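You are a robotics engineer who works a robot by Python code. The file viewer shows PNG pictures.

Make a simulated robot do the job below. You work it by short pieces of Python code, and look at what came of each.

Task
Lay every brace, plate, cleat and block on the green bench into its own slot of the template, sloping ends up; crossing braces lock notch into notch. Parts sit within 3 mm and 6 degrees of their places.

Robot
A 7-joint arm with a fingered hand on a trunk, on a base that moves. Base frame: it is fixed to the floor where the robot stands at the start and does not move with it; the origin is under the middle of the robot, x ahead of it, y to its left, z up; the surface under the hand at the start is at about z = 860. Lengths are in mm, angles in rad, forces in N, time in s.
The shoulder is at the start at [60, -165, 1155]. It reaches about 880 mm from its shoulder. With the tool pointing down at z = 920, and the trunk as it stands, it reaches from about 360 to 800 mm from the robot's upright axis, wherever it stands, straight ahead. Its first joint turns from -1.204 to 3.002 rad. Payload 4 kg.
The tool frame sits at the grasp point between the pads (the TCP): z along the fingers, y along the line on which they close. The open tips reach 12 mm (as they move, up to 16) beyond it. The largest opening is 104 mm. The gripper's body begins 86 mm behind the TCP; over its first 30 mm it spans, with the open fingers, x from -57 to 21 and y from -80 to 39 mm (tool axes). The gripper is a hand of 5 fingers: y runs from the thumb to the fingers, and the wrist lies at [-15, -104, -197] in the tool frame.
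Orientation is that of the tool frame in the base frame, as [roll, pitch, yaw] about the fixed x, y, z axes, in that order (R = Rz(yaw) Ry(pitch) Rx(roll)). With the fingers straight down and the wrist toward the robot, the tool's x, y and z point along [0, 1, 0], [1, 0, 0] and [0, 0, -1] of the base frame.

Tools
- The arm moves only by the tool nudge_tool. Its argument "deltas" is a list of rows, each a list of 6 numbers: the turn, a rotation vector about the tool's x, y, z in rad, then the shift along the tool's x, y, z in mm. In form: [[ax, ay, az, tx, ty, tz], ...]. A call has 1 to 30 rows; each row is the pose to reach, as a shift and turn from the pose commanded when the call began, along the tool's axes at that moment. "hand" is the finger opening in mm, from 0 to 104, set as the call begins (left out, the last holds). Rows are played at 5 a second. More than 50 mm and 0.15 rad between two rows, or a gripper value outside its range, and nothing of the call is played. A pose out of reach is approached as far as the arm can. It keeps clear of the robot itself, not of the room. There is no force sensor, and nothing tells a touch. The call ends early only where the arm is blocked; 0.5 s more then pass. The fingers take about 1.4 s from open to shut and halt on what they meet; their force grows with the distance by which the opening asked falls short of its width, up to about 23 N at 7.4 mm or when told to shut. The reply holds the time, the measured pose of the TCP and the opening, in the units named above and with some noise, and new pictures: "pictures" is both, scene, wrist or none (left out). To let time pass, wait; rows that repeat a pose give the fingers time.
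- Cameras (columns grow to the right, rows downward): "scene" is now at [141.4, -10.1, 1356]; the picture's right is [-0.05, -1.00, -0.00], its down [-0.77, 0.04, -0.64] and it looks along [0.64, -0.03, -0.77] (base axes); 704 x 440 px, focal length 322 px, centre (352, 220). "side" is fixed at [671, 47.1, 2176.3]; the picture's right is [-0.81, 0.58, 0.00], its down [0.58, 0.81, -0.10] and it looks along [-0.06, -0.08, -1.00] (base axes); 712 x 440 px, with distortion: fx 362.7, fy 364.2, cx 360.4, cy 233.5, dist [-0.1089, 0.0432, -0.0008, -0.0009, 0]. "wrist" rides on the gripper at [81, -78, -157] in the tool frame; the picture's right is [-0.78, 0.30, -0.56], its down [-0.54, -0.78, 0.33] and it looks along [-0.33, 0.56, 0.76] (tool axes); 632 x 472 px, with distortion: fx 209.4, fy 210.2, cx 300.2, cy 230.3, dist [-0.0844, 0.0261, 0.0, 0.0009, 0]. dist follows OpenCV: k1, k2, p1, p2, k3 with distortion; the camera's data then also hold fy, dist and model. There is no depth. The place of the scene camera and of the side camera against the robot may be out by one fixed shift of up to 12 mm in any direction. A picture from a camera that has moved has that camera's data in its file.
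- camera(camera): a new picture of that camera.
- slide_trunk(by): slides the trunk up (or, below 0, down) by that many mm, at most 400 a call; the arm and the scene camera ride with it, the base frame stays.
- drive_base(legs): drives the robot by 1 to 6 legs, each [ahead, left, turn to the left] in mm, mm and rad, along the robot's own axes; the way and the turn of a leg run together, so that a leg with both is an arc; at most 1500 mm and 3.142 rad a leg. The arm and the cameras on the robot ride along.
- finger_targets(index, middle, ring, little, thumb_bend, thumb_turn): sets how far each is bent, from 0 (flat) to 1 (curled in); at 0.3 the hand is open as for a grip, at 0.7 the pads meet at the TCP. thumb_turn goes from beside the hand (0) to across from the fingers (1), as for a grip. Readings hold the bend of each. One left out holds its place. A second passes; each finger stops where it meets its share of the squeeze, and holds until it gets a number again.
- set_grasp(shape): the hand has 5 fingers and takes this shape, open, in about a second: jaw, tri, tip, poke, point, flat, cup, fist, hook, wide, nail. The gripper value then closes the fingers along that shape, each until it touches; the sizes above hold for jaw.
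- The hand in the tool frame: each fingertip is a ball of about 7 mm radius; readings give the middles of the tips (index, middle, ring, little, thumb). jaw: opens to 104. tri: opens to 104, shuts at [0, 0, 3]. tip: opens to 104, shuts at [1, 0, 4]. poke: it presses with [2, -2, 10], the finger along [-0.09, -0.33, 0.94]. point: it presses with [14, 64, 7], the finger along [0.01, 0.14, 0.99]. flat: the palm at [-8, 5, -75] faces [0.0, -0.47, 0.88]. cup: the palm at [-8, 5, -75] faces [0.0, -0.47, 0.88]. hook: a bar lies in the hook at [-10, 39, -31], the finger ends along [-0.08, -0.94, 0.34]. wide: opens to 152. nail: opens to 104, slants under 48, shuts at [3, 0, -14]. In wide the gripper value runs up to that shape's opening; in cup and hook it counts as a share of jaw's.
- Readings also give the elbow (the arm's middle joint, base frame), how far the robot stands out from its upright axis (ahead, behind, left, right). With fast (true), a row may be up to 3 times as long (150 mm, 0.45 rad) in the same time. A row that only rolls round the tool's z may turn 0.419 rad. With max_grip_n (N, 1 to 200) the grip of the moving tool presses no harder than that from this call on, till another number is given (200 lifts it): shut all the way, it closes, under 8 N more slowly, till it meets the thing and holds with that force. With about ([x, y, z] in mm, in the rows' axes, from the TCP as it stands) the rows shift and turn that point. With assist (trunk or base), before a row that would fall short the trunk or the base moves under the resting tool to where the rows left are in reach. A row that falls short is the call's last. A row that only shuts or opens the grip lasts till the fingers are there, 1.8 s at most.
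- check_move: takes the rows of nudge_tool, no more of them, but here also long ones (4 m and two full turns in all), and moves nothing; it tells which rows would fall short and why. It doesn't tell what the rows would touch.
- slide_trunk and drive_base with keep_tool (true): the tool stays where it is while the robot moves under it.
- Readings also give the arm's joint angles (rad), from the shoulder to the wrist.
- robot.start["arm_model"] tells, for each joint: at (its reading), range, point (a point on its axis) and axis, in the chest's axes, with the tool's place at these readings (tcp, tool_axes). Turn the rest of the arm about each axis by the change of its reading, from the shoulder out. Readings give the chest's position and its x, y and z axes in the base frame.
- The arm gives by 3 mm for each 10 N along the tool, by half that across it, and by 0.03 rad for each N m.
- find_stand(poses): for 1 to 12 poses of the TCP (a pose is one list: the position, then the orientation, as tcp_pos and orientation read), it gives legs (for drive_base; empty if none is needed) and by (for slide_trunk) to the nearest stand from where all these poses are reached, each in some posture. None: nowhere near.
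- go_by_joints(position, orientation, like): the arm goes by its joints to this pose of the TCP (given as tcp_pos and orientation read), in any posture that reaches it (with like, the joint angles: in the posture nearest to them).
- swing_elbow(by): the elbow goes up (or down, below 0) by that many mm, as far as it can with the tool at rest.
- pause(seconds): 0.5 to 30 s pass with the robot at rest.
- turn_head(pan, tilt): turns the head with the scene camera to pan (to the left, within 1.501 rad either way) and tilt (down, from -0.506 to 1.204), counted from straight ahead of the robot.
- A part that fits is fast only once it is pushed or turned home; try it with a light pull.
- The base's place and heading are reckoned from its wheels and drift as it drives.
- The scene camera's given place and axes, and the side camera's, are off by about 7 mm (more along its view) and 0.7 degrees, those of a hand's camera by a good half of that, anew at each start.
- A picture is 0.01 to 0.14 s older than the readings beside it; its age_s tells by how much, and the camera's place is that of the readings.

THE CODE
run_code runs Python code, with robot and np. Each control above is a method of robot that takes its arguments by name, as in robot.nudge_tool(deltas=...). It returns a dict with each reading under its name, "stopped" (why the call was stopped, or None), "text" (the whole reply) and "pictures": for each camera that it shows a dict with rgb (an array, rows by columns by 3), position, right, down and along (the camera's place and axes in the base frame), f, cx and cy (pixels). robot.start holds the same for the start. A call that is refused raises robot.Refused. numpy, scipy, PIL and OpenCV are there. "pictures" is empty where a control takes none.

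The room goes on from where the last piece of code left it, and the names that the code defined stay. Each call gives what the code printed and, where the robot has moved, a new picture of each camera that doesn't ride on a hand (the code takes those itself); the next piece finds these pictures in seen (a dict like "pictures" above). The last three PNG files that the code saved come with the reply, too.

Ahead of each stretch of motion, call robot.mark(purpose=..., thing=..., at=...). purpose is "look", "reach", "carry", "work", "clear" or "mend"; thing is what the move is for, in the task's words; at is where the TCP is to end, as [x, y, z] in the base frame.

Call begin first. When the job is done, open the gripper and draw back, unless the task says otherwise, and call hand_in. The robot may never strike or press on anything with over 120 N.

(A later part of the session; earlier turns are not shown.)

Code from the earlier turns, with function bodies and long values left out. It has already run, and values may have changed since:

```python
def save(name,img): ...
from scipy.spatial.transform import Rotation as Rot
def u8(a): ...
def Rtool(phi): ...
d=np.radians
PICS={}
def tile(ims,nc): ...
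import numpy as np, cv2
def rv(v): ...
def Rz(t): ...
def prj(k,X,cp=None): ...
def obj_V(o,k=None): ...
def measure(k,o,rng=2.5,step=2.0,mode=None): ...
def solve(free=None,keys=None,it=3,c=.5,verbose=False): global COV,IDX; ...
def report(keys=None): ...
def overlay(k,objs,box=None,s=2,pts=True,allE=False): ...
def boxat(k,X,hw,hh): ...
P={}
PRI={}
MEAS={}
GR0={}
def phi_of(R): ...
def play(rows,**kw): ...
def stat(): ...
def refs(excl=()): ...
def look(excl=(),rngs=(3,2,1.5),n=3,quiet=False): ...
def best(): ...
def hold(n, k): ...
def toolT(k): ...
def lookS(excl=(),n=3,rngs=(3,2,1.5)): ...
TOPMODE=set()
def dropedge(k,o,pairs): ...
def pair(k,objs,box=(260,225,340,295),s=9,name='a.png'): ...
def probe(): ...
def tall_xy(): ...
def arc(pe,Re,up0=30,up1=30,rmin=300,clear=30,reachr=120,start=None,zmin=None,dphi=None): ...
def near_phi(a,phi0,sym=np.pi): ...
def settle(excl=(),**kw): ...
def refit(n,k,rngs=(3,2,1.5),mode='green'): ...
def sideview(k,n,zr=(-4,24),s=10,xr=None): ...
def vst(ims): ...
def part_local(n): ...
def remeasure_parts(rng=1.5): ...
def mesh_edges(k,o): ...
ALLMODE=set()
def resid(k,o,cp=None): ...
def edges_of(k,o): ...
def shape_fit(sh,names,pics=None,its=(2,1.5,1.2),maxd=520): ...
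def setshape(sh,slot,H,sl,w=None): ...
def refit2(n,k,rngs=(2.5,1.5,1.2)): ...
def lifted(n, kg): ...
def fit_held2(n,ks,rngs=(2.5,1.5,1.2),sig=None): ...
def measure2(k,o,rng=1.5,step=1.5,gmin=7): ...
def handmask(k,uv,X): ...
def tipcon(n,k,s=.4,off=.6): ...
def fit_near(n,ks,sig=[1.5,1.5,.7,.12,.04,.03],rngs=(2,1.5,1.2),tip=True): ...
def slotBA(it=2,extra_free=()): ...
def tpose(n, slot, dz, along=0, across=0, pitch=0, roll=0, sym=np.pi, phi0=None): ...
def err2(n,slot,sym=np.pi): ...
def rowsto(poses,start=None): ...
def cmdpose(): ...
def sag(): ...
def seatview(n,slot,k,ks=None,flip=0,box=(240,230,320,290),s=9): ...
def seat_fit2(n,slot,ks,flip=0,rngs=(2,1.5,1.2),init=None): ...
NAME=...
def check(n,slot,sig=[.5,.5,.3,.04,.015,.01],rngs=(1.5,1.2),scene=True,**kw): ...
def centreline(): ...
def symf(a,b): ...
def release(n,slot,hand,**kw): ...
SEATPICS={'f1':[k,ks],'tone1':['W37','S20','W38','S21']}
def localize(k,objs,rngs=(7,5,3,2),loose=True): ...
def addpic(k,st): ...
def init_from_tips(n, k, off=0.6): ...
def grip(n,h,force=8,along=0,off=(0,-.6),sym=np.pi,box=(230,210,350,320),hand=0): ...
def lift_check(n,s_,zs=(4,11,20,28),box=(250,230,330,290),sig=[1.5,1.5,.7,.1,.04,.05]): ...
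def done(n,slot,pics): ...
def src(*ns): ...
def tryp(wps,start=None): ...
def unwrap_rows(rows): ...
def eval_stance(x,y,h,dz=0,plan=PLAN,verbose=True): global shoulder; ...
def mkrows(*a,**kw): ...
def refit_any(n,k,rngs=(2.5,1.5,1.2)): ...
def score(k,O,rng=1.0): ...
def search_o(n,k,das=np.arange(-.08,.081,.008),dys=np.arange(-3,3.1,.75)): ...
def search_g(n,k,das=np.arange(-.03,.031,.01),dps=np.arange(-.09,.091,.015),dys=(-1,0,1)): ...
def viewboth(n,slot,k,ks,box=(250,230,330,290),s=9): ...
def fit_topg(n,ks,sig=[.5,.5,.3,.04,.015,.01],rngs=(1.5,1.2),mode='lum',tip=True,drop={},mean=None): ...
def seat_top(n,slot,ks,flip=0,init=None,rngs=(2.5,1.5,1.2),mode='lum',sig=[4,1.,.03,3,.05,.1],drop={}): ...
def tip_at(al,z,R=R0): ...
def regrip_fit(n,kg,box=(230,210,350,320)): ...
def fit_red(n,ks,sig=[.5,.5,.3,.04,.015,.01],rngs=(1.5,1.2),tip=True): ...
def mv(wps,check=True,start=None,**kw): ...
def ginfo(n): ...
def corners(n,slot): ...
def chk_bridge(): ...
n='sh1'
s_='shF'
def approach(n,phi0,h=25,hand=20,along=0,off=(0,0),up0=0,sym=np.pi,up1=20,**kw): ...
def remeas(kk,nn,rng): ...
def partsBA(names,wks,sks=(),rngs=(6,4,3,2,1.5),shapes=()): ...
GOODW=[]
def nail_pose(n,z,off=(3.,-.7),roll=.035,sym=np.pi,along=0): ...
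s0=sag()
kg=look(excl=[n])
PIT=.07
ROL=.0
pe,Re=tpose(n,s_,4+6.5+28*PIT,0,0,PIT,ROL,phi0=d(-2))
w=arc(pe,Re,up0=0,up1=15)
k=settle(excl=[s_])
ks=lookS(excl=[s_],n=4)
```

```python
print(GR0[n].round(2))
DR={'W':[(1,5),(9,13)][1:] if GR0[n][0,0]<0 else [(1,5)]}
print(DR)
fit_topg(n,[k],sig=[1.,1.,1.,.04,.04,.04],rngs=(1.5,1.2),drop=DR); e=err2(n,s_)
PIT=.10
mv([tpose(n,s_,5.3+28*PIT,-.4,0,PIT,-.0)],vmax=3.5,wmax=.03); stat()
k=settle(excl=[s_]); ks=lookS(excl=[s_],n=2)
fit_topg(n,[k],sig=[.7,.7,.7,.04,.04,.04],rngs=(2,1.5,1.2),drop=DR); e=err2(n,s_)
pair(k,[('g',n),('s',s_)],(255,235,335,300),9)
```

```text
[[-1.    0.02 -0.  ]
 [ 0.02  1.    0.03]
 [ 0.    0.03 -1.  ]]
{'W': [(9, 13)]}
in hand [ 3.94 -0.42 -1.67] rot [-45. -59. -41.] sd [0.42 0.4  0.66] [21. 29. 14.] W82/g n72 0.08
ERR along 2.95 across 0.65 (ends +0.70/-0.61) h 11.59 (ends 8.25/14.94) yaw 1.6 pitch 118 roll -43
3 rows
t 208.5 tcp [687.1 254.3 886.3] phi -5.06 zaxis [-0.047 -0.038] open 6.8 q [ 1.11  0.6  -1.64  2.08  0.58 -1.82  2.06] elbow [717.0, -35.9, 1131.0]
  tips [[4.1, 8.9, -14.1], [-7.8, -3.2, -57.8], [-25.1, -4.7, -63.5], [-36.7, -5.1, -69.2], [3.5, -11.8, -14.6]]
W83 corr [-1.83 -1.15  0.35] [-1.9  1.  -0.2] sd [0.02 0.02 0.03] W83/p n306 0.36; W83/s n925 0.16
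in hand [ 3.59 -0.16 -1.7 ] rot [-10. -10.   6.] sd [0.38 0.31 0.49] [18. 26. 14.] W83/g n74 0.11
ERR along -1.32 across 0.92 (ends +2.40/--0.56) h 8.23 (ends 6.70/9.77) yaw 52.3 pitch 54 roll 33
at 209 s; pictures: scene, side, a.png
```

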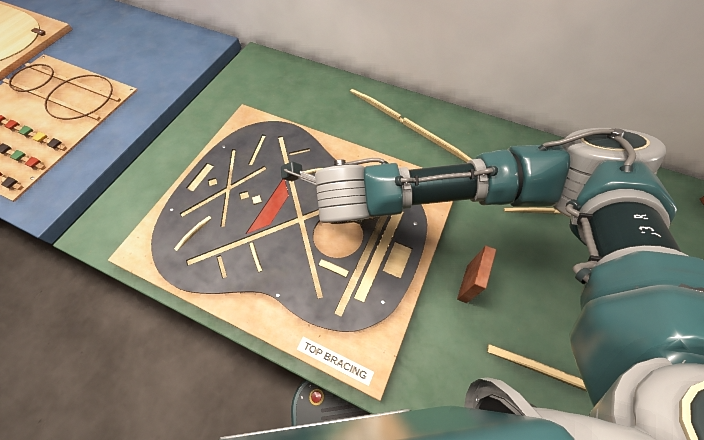

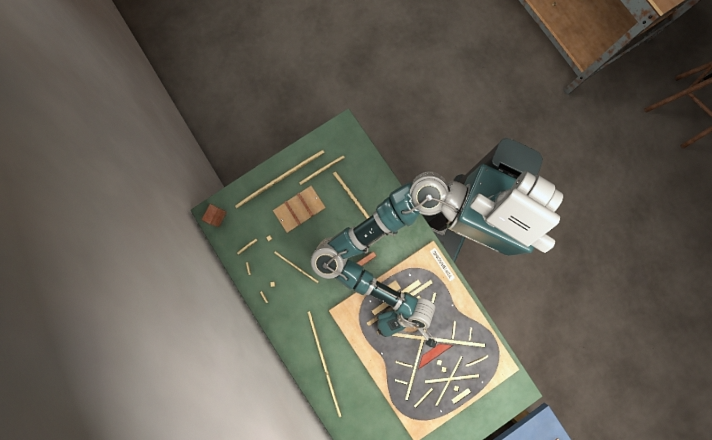

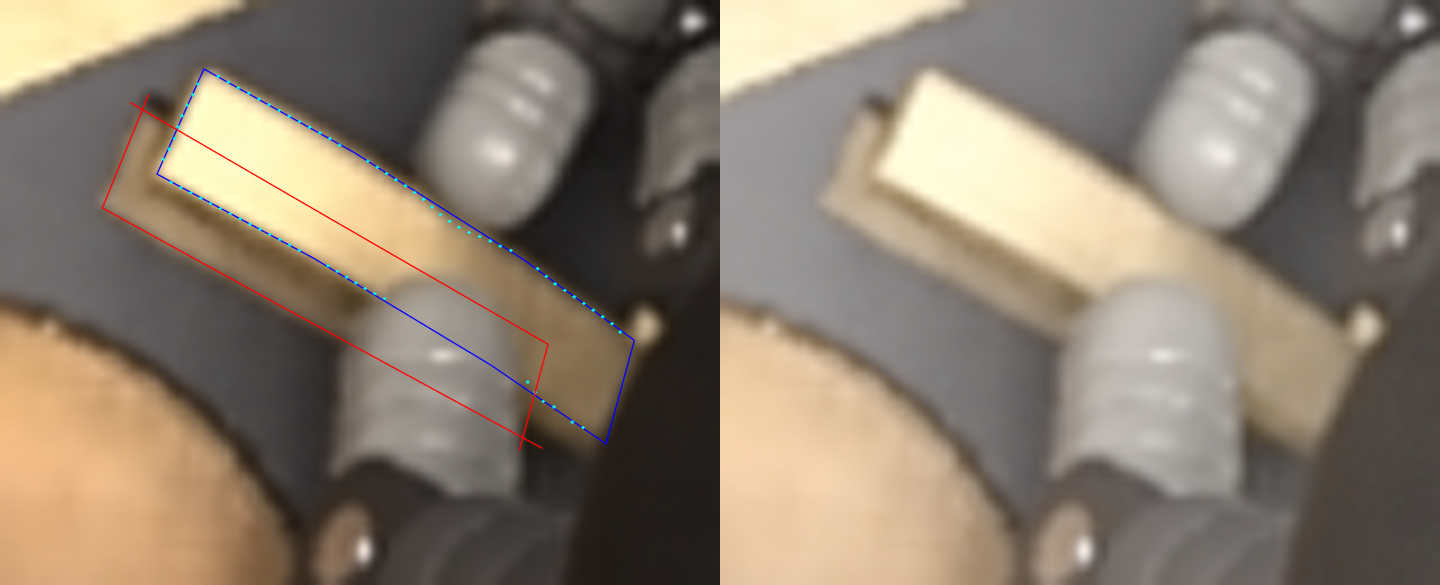

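```python
PIT=.09
mv([tpose(n,s_,5.0+28*PIT,-.4,0,PIT,0.01)],vmax=2.5,wmax=.035); stat()
k=settle(excl=[s_]); ks=lookS(excl=[s_],n=1)
fit_topg(n,[k],sig=[.7,.7,.7,.04,.04,.04],rngs=(2,1.5,1.2),drop=DR); e=err2(n,s_)
pair(k,[('g',n),('s',s_)],(255,235,335,300),9)
```

```text
3 rows
t 209.9 tcp [686.5 254.8 886. ] phi -1.91 zaxis [-0.025 -0.078] open 6.5 q [ 1.12  0.58 -1.66  2.07  0.56 -1.83  2.02] elbow [714.2, -30.8, 1130.2]
  tips [[2.9, 10.2, -13.4], [-7.8, -3.2, -57.8], [-25.1, -4.7, -63.5], [-36.7, -5.1, -69.2], [3.5, -11.8, -14.6]]
W84 corr [-1.25 -1.7  -0.71] [-1.7 -0.2  1.6] sd [0.02 0.02 0.03] W84/p n258 0.34; W84/s n937 0.15
in hand [ 3.68 -0.3  -1.46] rot [  8. -62. -26.] sd [0.37 0.3  0.5 ] [18. 27. 14.] W84/g n74 0.10
ERR along -0.40 across -0.56 (ends +-1.52/-0.40) h 7.54 (ends 3.49/11.59) yaw -34.0 pitch 143 roll 32
at 210 s; pictures: scene, side, a.png
```

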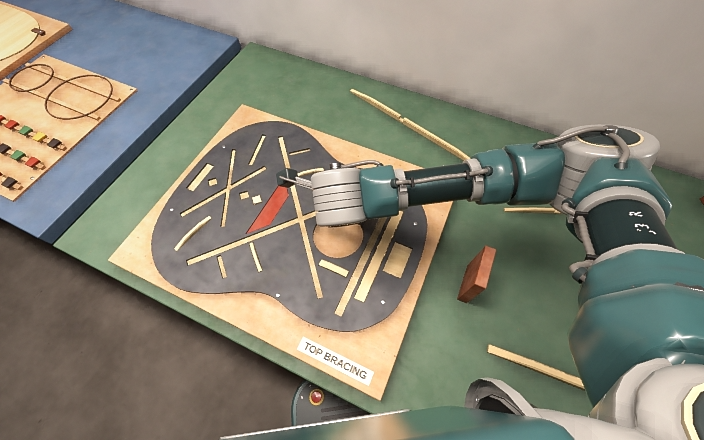

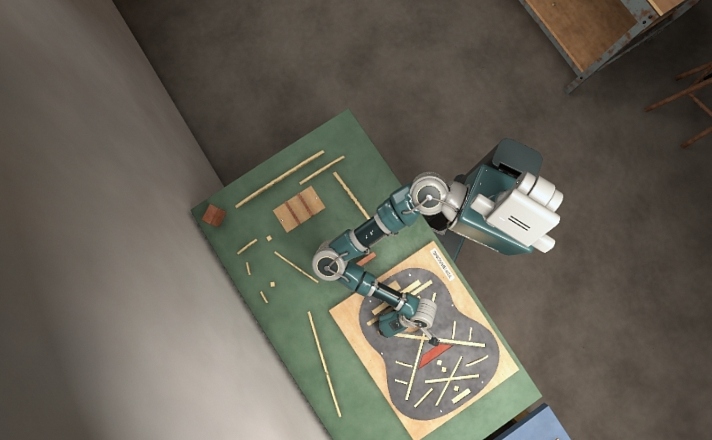

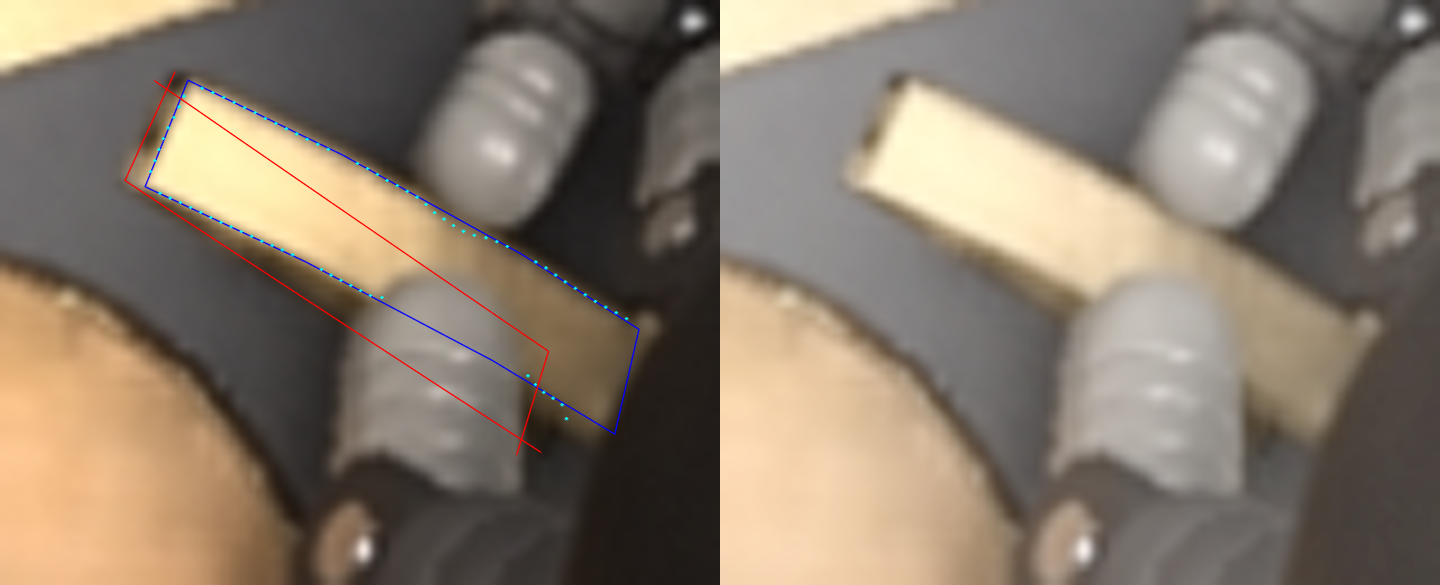

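```python
g0=P['g_'+n].copy()
for dp in (-.05,-.10):
    P['g_'+n][:]=g0+[0,0,0,0,dp,-dp*.5]; fit_topg(n,[k],sig=[.7,.7,.7,.04,.005,.04],rngs=(1.5,1.2),drop=DR); e=err2(n,s_); corners(n,s_) if 0 else None
    V=obj_V(('g',n),k); s=P['s_'+s_]; print((V[[0,4,8,12]]-[s[0],s[1],P['tz'][0]])@Rz(s[2]+np.pi))
TOPMODE.discard((k,('g',n))); ALLMODE.add((k,('g',n))); MEAS.pop((k,('g',n)))
pair(k,[('g',n),('s',s_)],(255,235,335,300),9)
print(PICS[k]['rgb'][250:270,268:296,1].round().astype(int))
```

```text
in hand [ 3.17 -0.34 -1.5 ] rot [   8. -111.    1.] sd [0.22 0.3  0.49] [18.  5.  5.] W84/g n78 0.08
ERR along -0.91 across -0.59 (ends +-0.84/--0.34) h 7.62 (ends 2.18/13.07) yaw -8.7 pitch 193 roll 29
[[ 26.546   6.83    2.405]
 [ 26.585  -5.165   2.061]
 [-28.404   6.344  13.186]
 [-28.366  -5.651  12.842]]
in hand [ 2.75 -0.35 -1.56] rot [   4. -160.   26.] sd [0.21 0.3  0.49] [18.  5.  5.] W84/g n76 0.09
ERR along -1.32 across -0.60 (ends +-0.16/--1.03) h 7.72 (ends 0.90/14.54) yaw 15.4 pitch 241 roll 21
[[ 25.979   6.164   1.091]
 [ 25.727  -5.831   0.843]
 [-28.363   7.026  14.589]
 [-28.615  -4.969  14.341]]
[[ 98  99  86  59  95 185 242 248 248 247 247 248 245 241 236 235 234 226 219 199 163 131 102  76  63  60  56  55]
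 [ 99 102 100  87 138 220 244 246 246 248 248 248 245 243 239 238 237 236 234 225 208 189 158 126  99  73  56  50]
 [ 98 114 128 132 180 237 245 246 246 247 248 249 247 245 241 240 238 236 235 232 228 215 200 187 159 121  87  65]
 [102 125 136 162 213 242 244 244 245 246 247 248 247 245 243 241 241 237 236 233 230 226 223 209 187 171 148 118]
 [105 133 146 185 233 243 242 241 243 243 244 246 247 245 244 244 242 240 236 234 231 227 223 219 211 198 187 183]
 [ 91 115 148 187 225 239 241 241 243 243 242 243 243 244 243 243 243 240 238 236 232 229 225 221 217 211 208 207]
 [ 95  91  88  95 135 188 219 235 241 243 241 240 239 241 241 241 241 239 240 237 233 230 226 221 216 210 209 214]
 [100  95  91  81  75  90 123 172 217 236 241 240 240 238 237 237 237 237 237 236 233 229 226 221 216 213 211 215]
 [ 99  97  95  91  82  71  70  89 122 168 212 235 241 241 239 237 232 231 231 230 228 227 224 221 218 214 212 210]
 [ 98  97  95  93  91  87  79  71  73  94 130 174 213 232 238 238 232 228 228 227 226 225 223 221 219 216 213 212]
 [ 96  94  93  90  90  89  84  78  72  71  87 107 134 169 204 223 231 230 229 227 224 218 216 217 215 213 212 209]
 [ 97  95  93  91  90  88  86  84  80  75  80  89  95 109 121 150 189 213 226 228 225 218 211 211 213 210 207 207]
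 [ 97  95  93  90  89  88  85  84  80  75  74  76  74  81  76  89 109 131 172 206 219 219 213 209 204 198 199 205]
 [ 96  94  93  90  89  86  84  84  81  75  73  70  66  64  57  64  64  72 102 133 164 191 205 207 200 190 191 199]
 [ 94  93  92  90  88  87  85  84  80  77  73  71  65  60  54  54  51  57  67  79 101 129 159 183 192 189 189 192]
 [ 93  91  90  89  87  86  85  83  81  78  75  71  67  64  64  55  48  49  56  66  73  83 102 131 156 172 181 188]
 [ 93  92  90  89  88  87  84  83  81  77  76  73  69  66  67  62  55  50  50  55  64  71  76  86 104 122 145 171]
 [ 89  91  90  88  87  86  85  83  82  79  76  74  71  68  69  65  61  59  54  50  52  62  71  73  71  72  91 125]
 [ 72  80  86  88  87  87  86  83  82  80  79  75  73  72  70  66  62  64  60  56  51  52  57  63  61  57  60  78]
 [ 54  61  75  83  87  87  86  82  81  81  79  76  74  73  70  67  63  63  59  57  54  53  49  48  50  54  64  84]]
at 210 s; pictures: a.png
```

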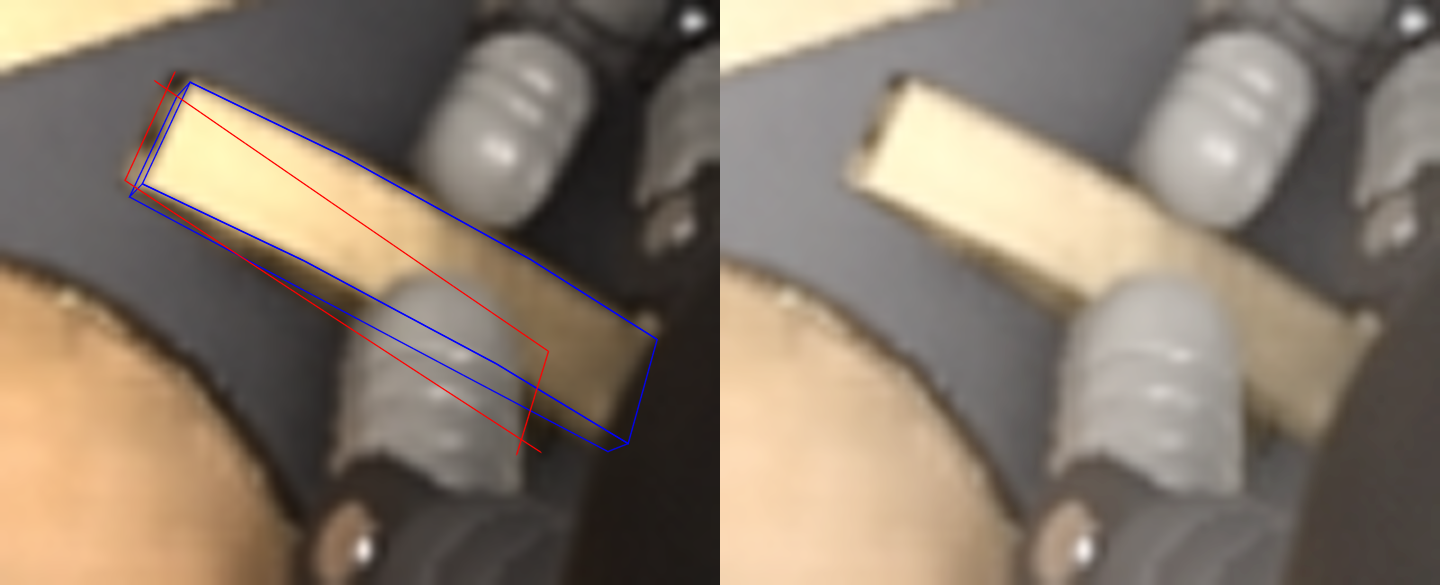

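```python
play(rowsto([tpose(n,s_,h_,a_,-.1,p_,0.02) for h_,a_,p_ in((6.7,-.3,.215),(5.2,.3,.18),(3.5,.6,.16),(1.9,.5,.15),(.9,.4,.15))])); stat(); print(sag().round(1))
k=settle(excl=[s_]); ks=lookS(excl=[s_],n=1)
O=seat_top(n,s_,[k],flip=0,sig=[1,.5,.02,2,.05,.1],drop={'W':[(1,5)]})
pair(k,[O,('s',s_)],(255,235,335,300),9)
```

```text
t 211.6 tcp [688.4 255.9 879.9] phi -0.98 zaxis [-0.017  0.014] open 6.4 q [ 1.11  0.63 -1.68  2.11  0.49 -1.74  2.06] elbow [712.1, -49.0, 1130.4]
  tips [[4.1, 8.8, -12.7], [-7.8, -3.2, -57.8], [-25.1, -4.7, -63.5], [-36.7, -5.1, -69.2], [3.2, -13.4, -14.7]]
[ 0.6 -1.3  1.3]
W85 corr [-0.99 -1.63 -1.6 ] [-2.7 -1.4  0.1] sd [0.02 0.02 0.03] W85/p n288 0.31; W85/s n918 0.16
SEAT sh1 along -0.08 across 0.47 dz 0.43 (ends 1.32 -0.46) yaw 8 roll 18 sd dz 0.81 end 0.89 W85/p n76 0.11
at 212 s; pictures: scene, side, a.png
```

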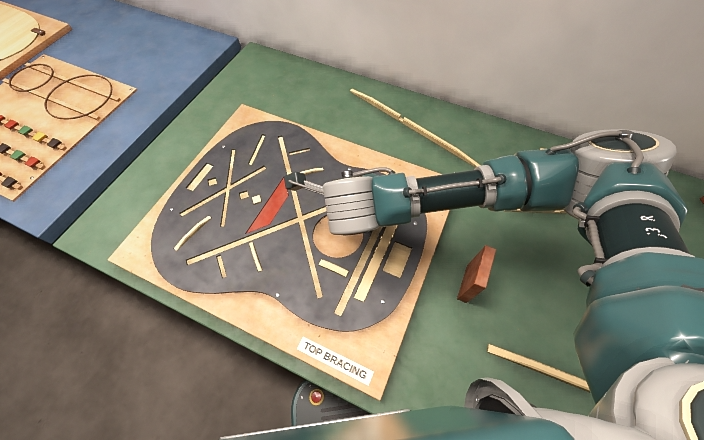

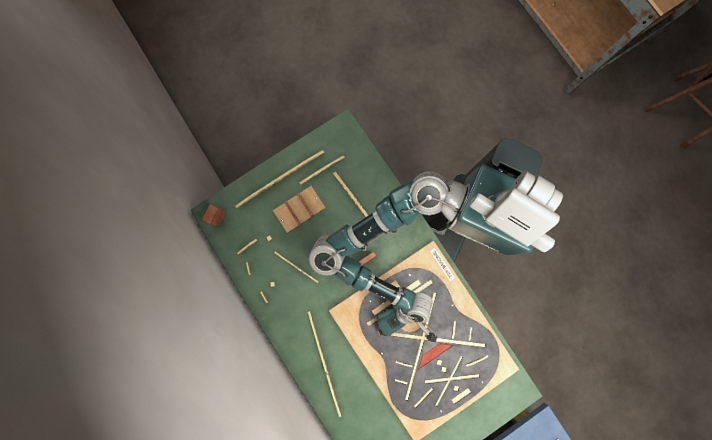

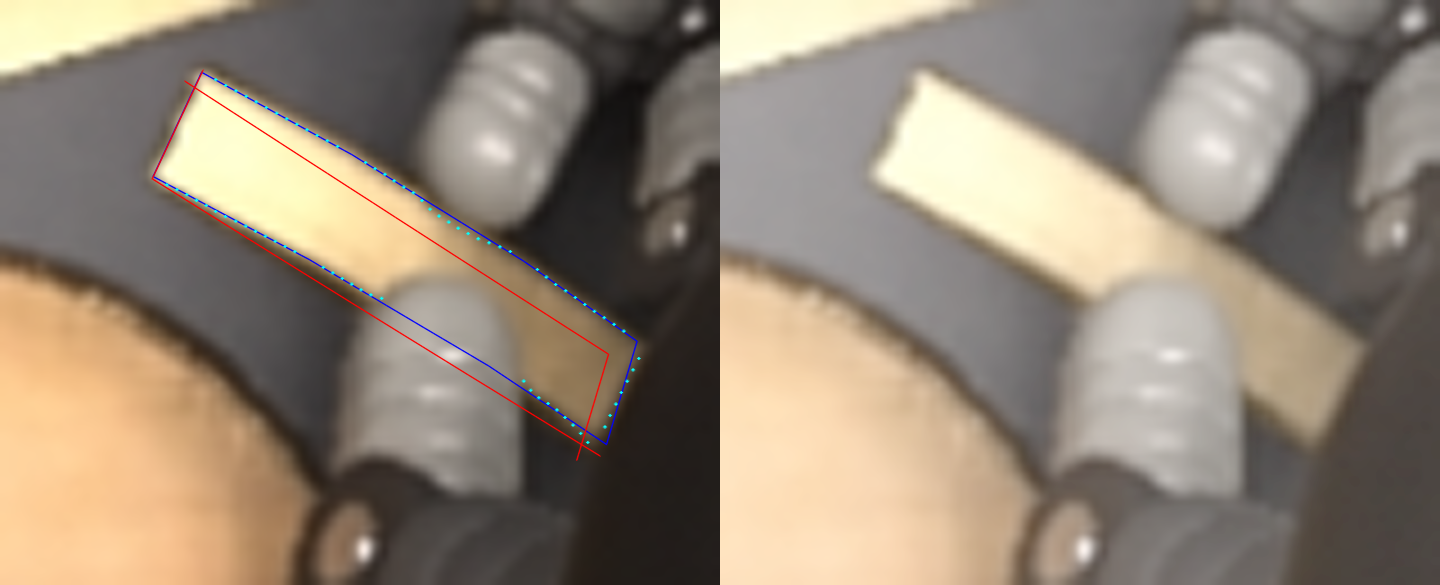

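```python
done(n,s_,[k])
robot.mark(purpose='clear',thing=NAME[n],at=list(best()[0]+[0,0,30]))
p0,R0=best(); play([[0,0,0,0,0,0],[0,0,0,0,0,-4],[0,0,0,0,0,-14]],hand=26)
k=look(); ks=lookS(); O=seat_top(n,s_,[k],flip=0,sig=[1,.5,.02,2,.05,.1]); pair(k,[O],(245,235,335,310),8,'c.png'); SEATPICS[n].append(k)
```

```text
W86 corr [-1.69 -1.98 -0.4 ] [-3.9  1.2  0.6] sd [0.02 0.02 0.03] W86/p n284 0.32; W86/s n933 0.15
SEAT sh1 along -0.03 across -0.40 dz 0.77 (ends 1.29 0.25) yaw -7 roll 11 sd dz 0.79 end 0.39 W86/p n81 0.10
at 215 s; pictures: scene, side, c.png
```

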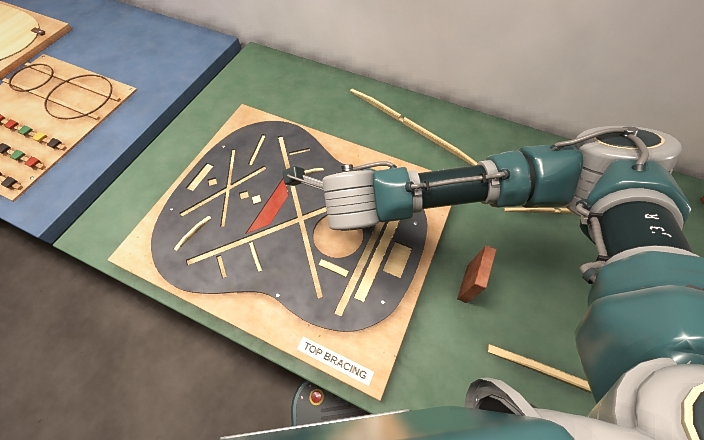

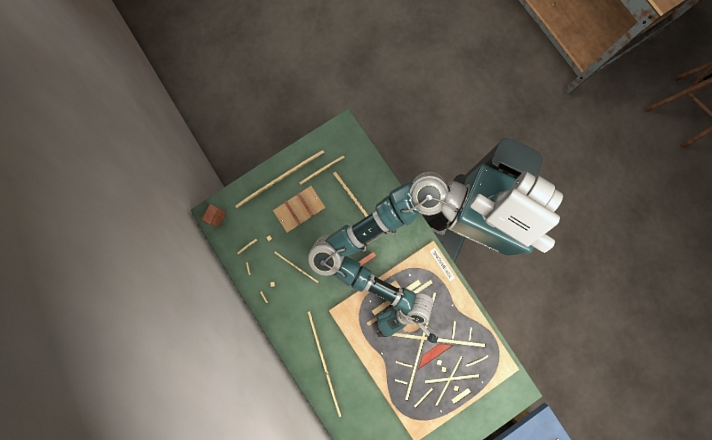

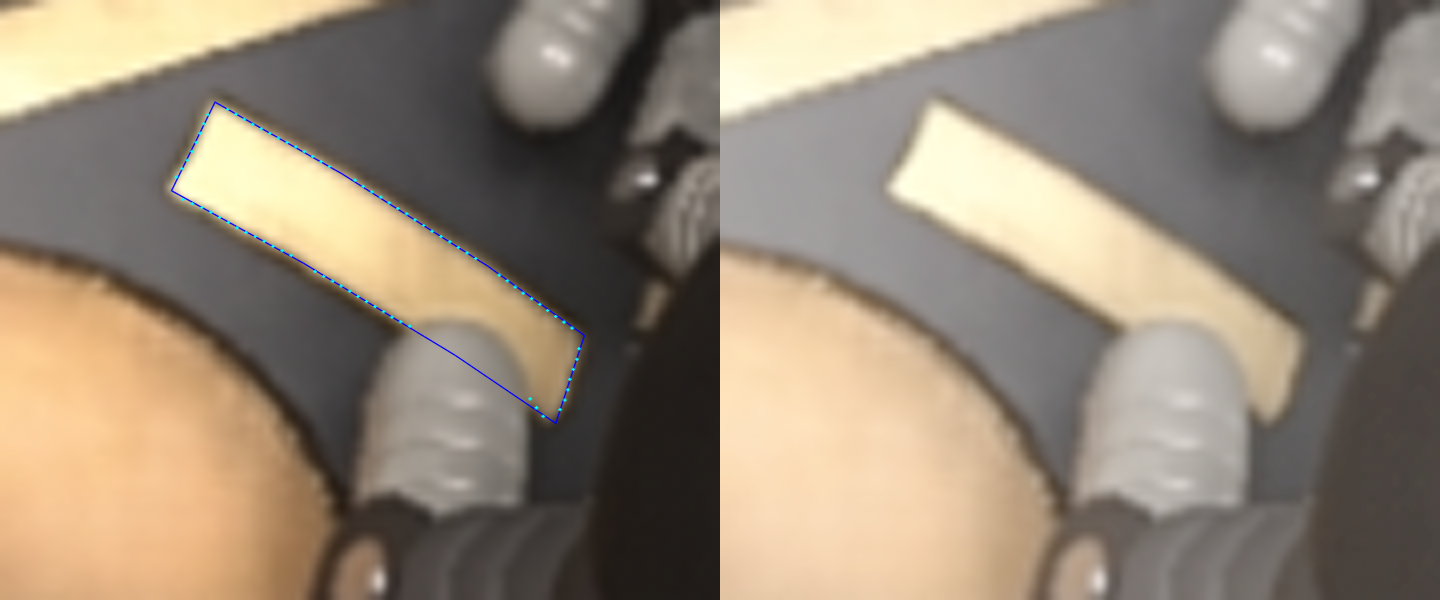

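```python
n='k3'; s_='c2'; Q=np.pi/2
k=approach(n,d(61),h=10,hand=26,off=(3,-.6),sym=Q,up0=15)
ks=lookS()
partsBA(['xa','k3','f3','f4','k2','tone2'],[k],['S43','S44','S52'],rngs=(4,3,2,1.5))
save('a.png',overlay(k,refs(),None,2)); pair(k,[('p',n)],(260,230,330,300),10,'b.png'); print(best()[0])
```

```text
18 rows
t 219.3 tcp [ 959.  -101.9  868.9] phi 60.88 zaxis [0.002 0.007] open 26.2 q [ 1.08  1.35 -1.56  1.12  2.38 -0.74 -1.24] elbow [636.1, -257.2, 1211.0]
  tips [[2.4, 20.3, -14.1], [-8.4, -3.6, -47.9], [-25.3, -7.2, -55.5], [-37.0, -8.6, -62.3], [1.8, -20.9, -15.0]]
W87 corr [-2.58 -1.76  1.21] [-2.8 -0.9  5.3] sd [0.05 0.08 0.09] W87/p n389 0.47
refit k3 [ 0.313  1.451 -0.001  0.     0.     0.   ] W87/p n41 0.21
off [-0.44 -0.94 -0.06]
W87 [-3.28 -2.56  1.49] [ 0.1 -3.6  3.4] [0.05 0.09 0.1 ]
xa [ 849.106 -103.523    1.928] moved [ 0.05  -0.111  0.   ]
k3 [ 955.204 -102.426   -0.496] moved [-0.344 -1.348  0.008]
f3 [1008.247  -83.054    1.508] moved [-0.001 -0.002  0.   ]
f4 [ 997.883 -201.739    1.188] moved [-0.481  0.483  0.029]
k2 [ 872.665 -248.245   -0.059] moved [0.124 0.12  0.038]
tone2 [ 958.078 -270.344    0.039] moved [-0.124 -0.44  -0.014]
S43/p n168 0.38; S44/p n275 0.43; S52/p n277 0.40; W87/p n578 0.43
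[ 957.011 -105.187  870.304]
at 220 s; pictures: scene, side, a.png, b.png
```

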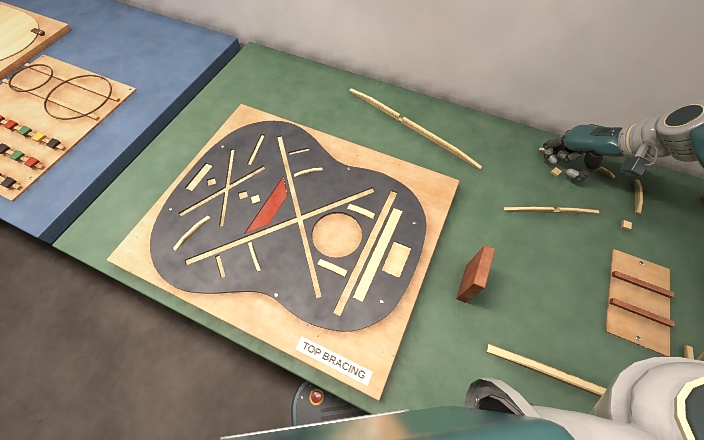

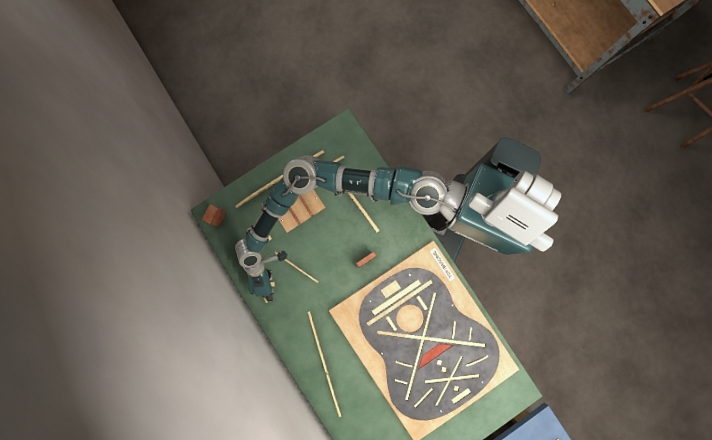

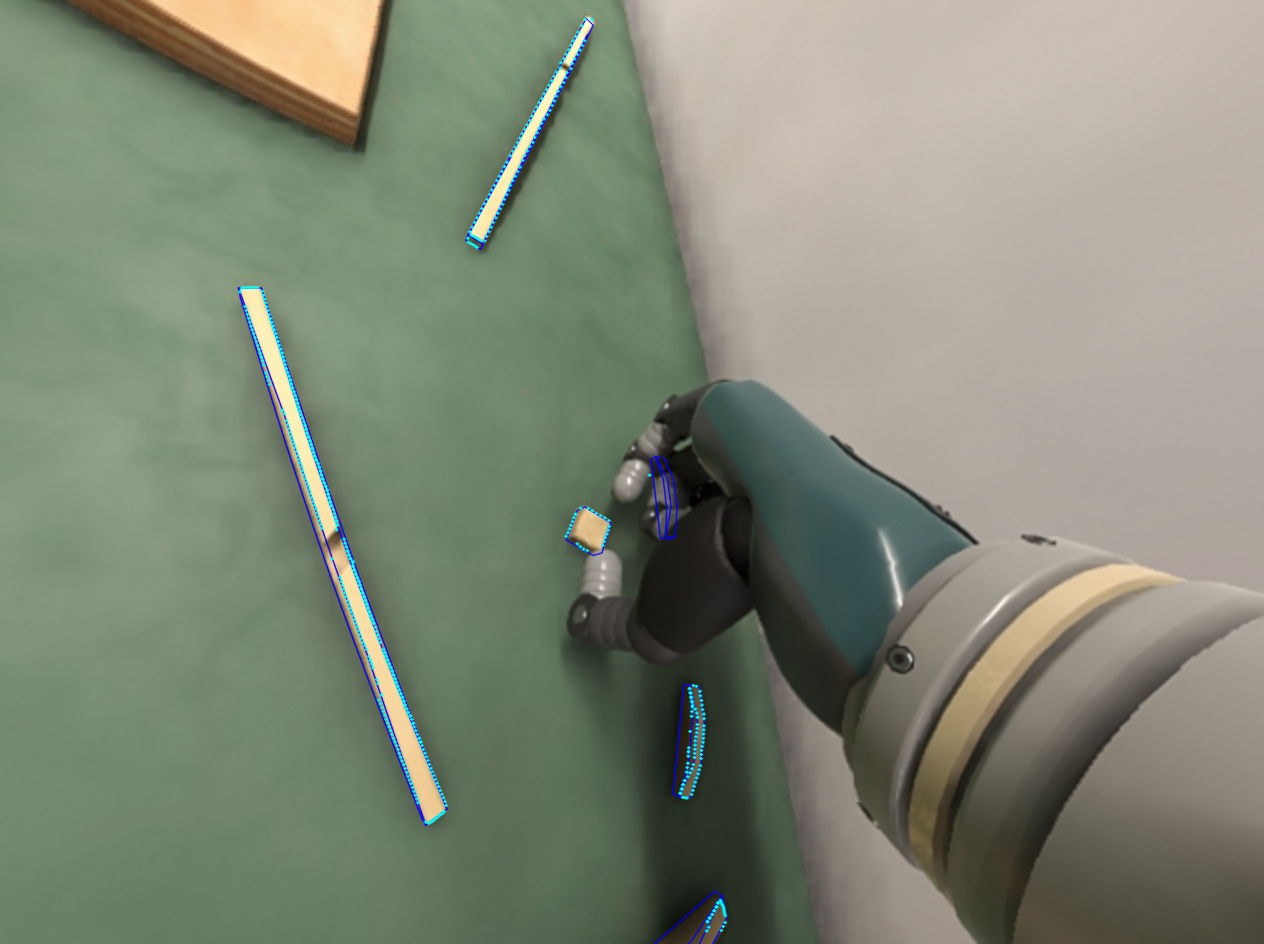

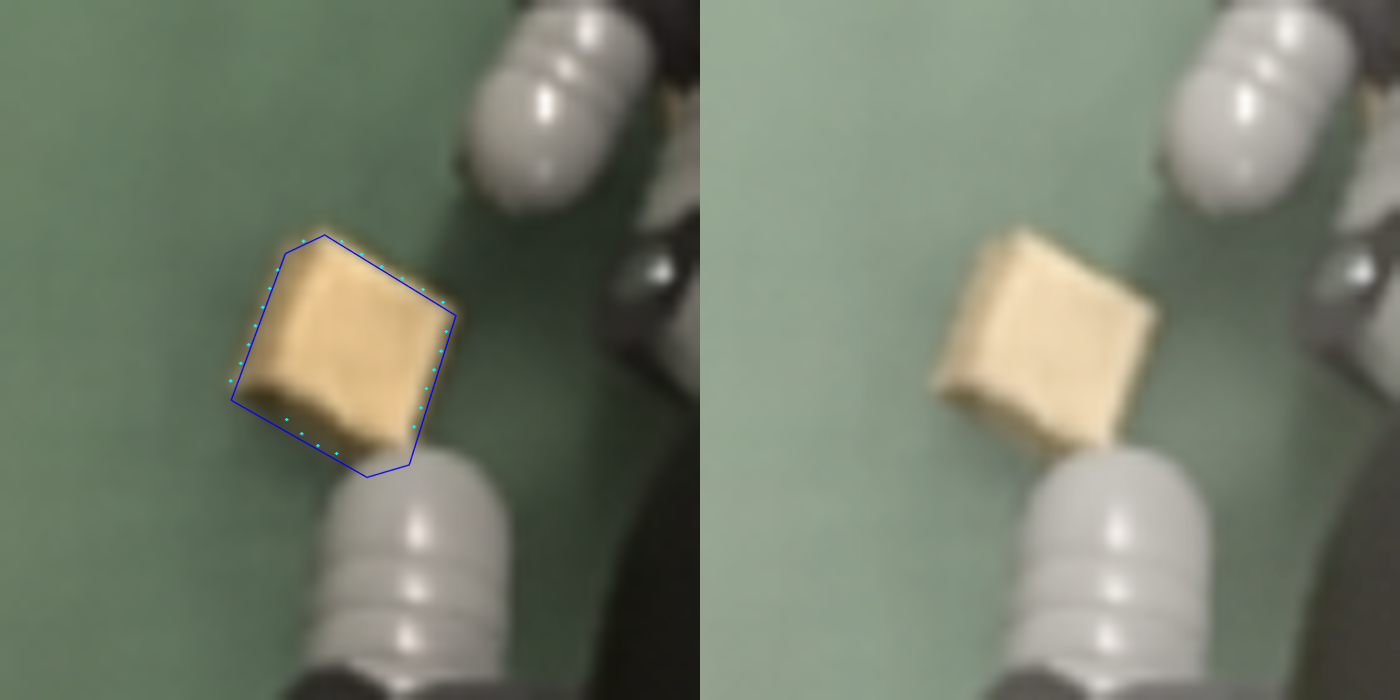

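```python
ims=[]
for kk,nn in (('W79','k3'),('W80','k3'),('W81','k3'),('W87','k3'),('W19','k1'),('W58','k2'),('W70','k2'),('W3','k1')):
    try:
        im=overlay(kk,[],boxat(kk,np.r_[P['o_'+nn][:2],864],25,25),7); ims.append(cv2.resize(u8(255*(im/255.)**.9),(350,350)))
    except Exception as e: print(kk,e)
save('a.png',tile(ims,4))
```

```text
at 220 s; pictures: a.png
```

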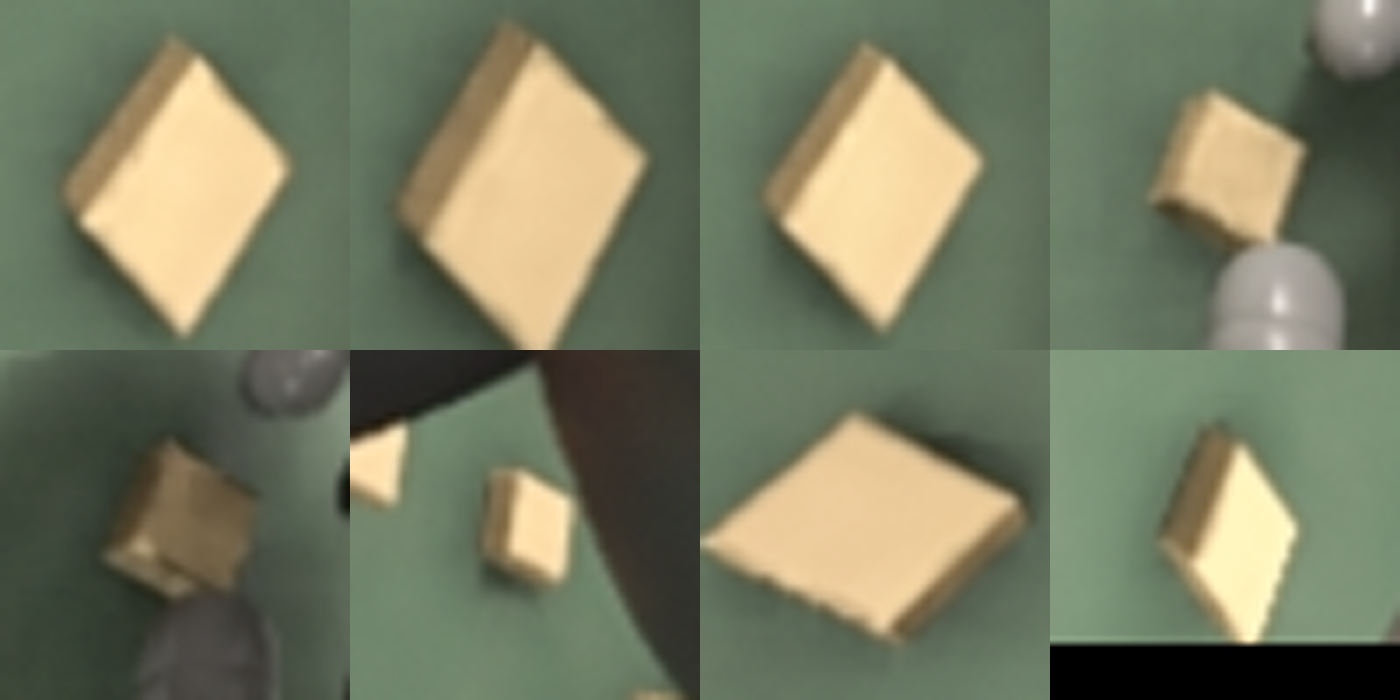

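```python
GOODW.append(k)
def refit_top(n,k,rngs=(2.5,1.5,1.2),drop=None):
    O=('p',n); old=P['o_'+n].copy(); PRI['o_'+n][0][:]=old; PRI['o_'+n][1][:3]=[2,2,.1]
    for rng in rngs:
        ALLMODE.discard((k,O)); TOPMODE.add((k,O)); measure(k,O,rng,1.2,'lum')
        if drop: dropedge(k,O,drop)
        solve(free=['o_'+n],keys=[(k,O)],c=.4)
    print('refit',n,(P['o_'+n]-old)[:3].round(3),end=' '); report([(k,O)])
refit2(n,k)
pe,Re=nail_pose(n,-2.8,off=(3.2,-.6),sym=Q,roll=.03)
mv([(pe+[0,0,5],Re),(pe,Re)],vmax=6,rad=0); s0=sag()
play([[0,0,0,0,0,0]],hand=0,max_grip_n=5); stat(); print('sag',s0.round(1),sag().round(1))
kg=look(excl=[n]); print(best()[0][2]-P['bz'][0])
refit2(n,kg)
hold(n,kg); print('in hand',P['g_'+n][:3],Rot.from_matrix(GR0[n]).as_euler('xyz')); pair(kg,[('p',n)],(270,235,330,295),12,'b.png'); lifted(n,kg)
```

```text
refit k3 [-0.155  0.474 -0.01 ] W87/p n67 0.30
4 rows
t 222.4 tcp [960.  -99.7 856.7] phi 60.82 zaxis [0.01  0.023] open 10.5 q [ 1.06  1.32 -1.58  1.08  2.46 -0.72 -1.31] elbow [640.0, -249.8, 1208.4]
  tips [[2.5, 12.5, -12.8], [-8.0, -3.8, -51.9], [-24.9, -6.8, -60.1], [-36.1, -8.3, -66.5], [3.0, -15.4, -14.8]]
sag [ 0.5 -1.5 -0.7] [ 0.1 -0.3  0.1]
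W88 corr [-2.7  -2.21  1.53] [-4.  -0.4  3.5] sd [0.04 0.07 0.08] W88/p n487 0.70
-2.564235535051921
refit k3 [-0.085  0.111 -0.003] W88/p n59 0.35
in hand [ 3.646 -0.787 -2.571] [ 3.12   0.003 -3.137]
at 222 s; pictures: scene, side, b.png
```

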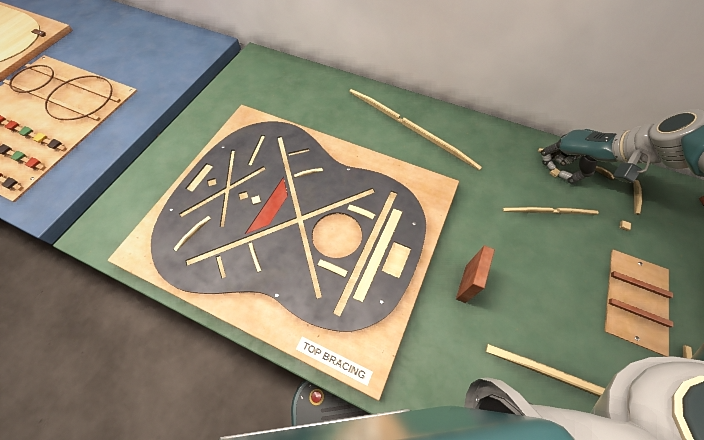

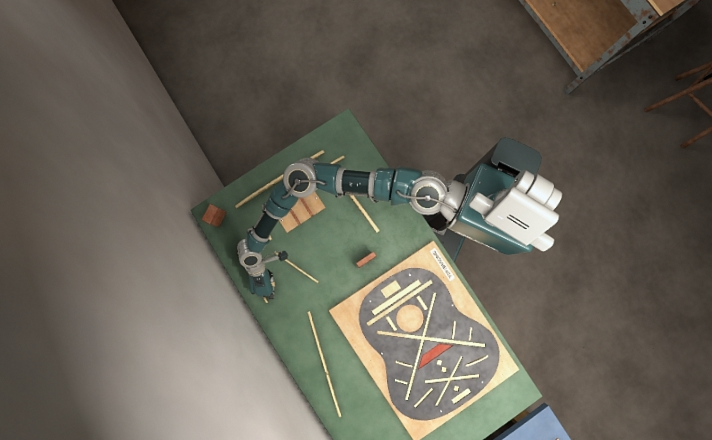

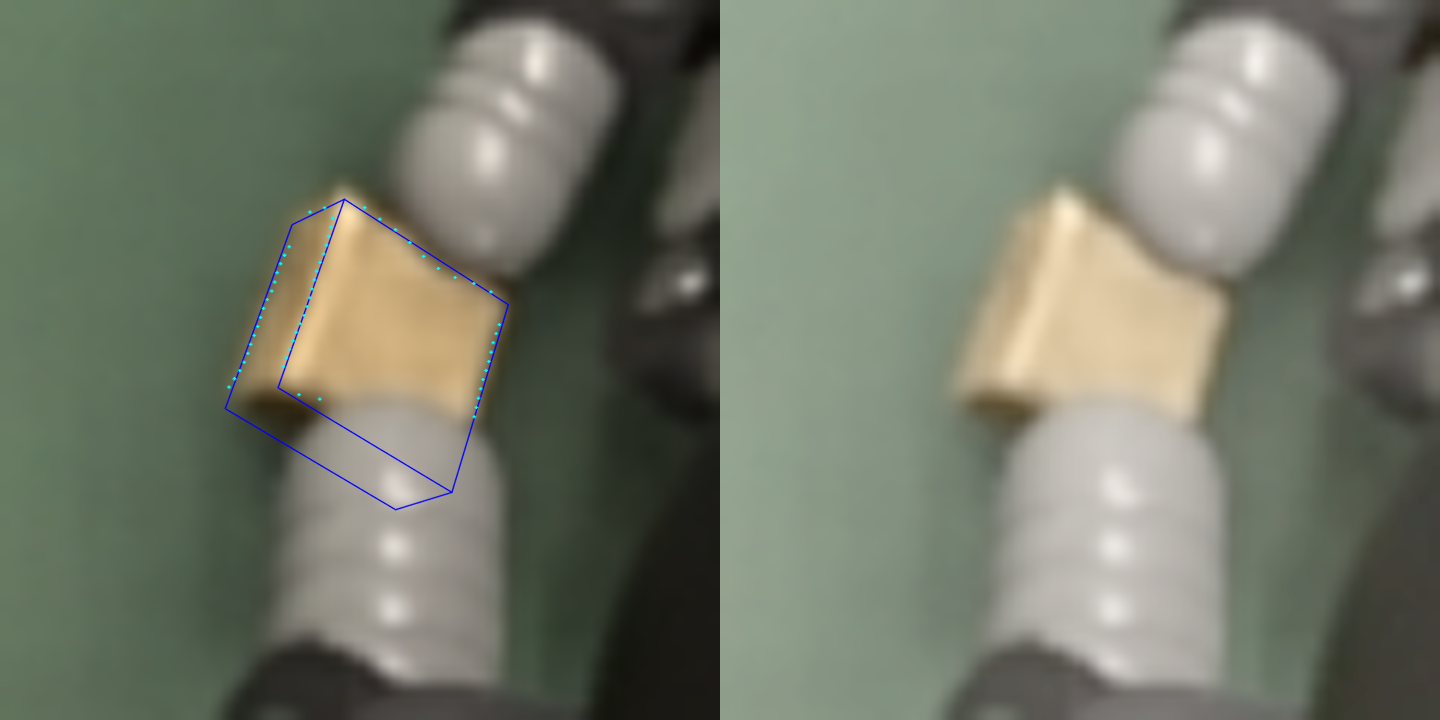

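```python
robot.mark(purpose='carry',thing=NAME[n],at=[629,500,879])
play([[0,0,0,0,0,-z] for z in (4,11,19,30)]); stat()
k=look(); ks=lookS()
_hm0=handmask
def handmask(k,uv,X):
    m=_hm0(k,uv,X); Rt,pt=toolT(k); t=np.array(PICS[k]['read']['fingertips'])
    if PICS[k]['read']['shape']=='nail':
        c=prj(k,Rt@t[0]+pt); m=m|(np.linalg.norm(uv-c,axis=1)<10.)
    return m
fit_held2(n,[k],sig=[1,1,1,.05,.08,.03],rngs=(2,1.5,1.2))
pair(k,[('g',n)],(270,235,330,295),12,'a.png')
```

```text
t 223.7 tcp [ 960.1 -100.5  887.4] phi 60.82 zaxis [0.01  0.023] open 9.7 q [ 1.11  1.37 -1.57  1.15  2.38 -0.74 -1.22] elbow [634.2, -259.8, 1221.3]
  tips [[2.5, 11.2, -12.9], [-7.5, -3.1, -57.2], [-25.2, -6.8, -64.4], [-35.5, -5.7, -69.0], [3.0, -15.4, -14.8]]
W89 corr [-1.97 -2.77  1.04] [-1.8 -0.2  4.2] sd [0.05 0.1  0.1 ] W89/p n462 0.51
in hand [ 3.1  -0.31 -1.79] rot [ 22. -82.   0.] sd [0.36 0.42 0.68] [31. 17. 17.] W89/g n68 0.21
at 224 s; pictures: scene, side, a.png
```

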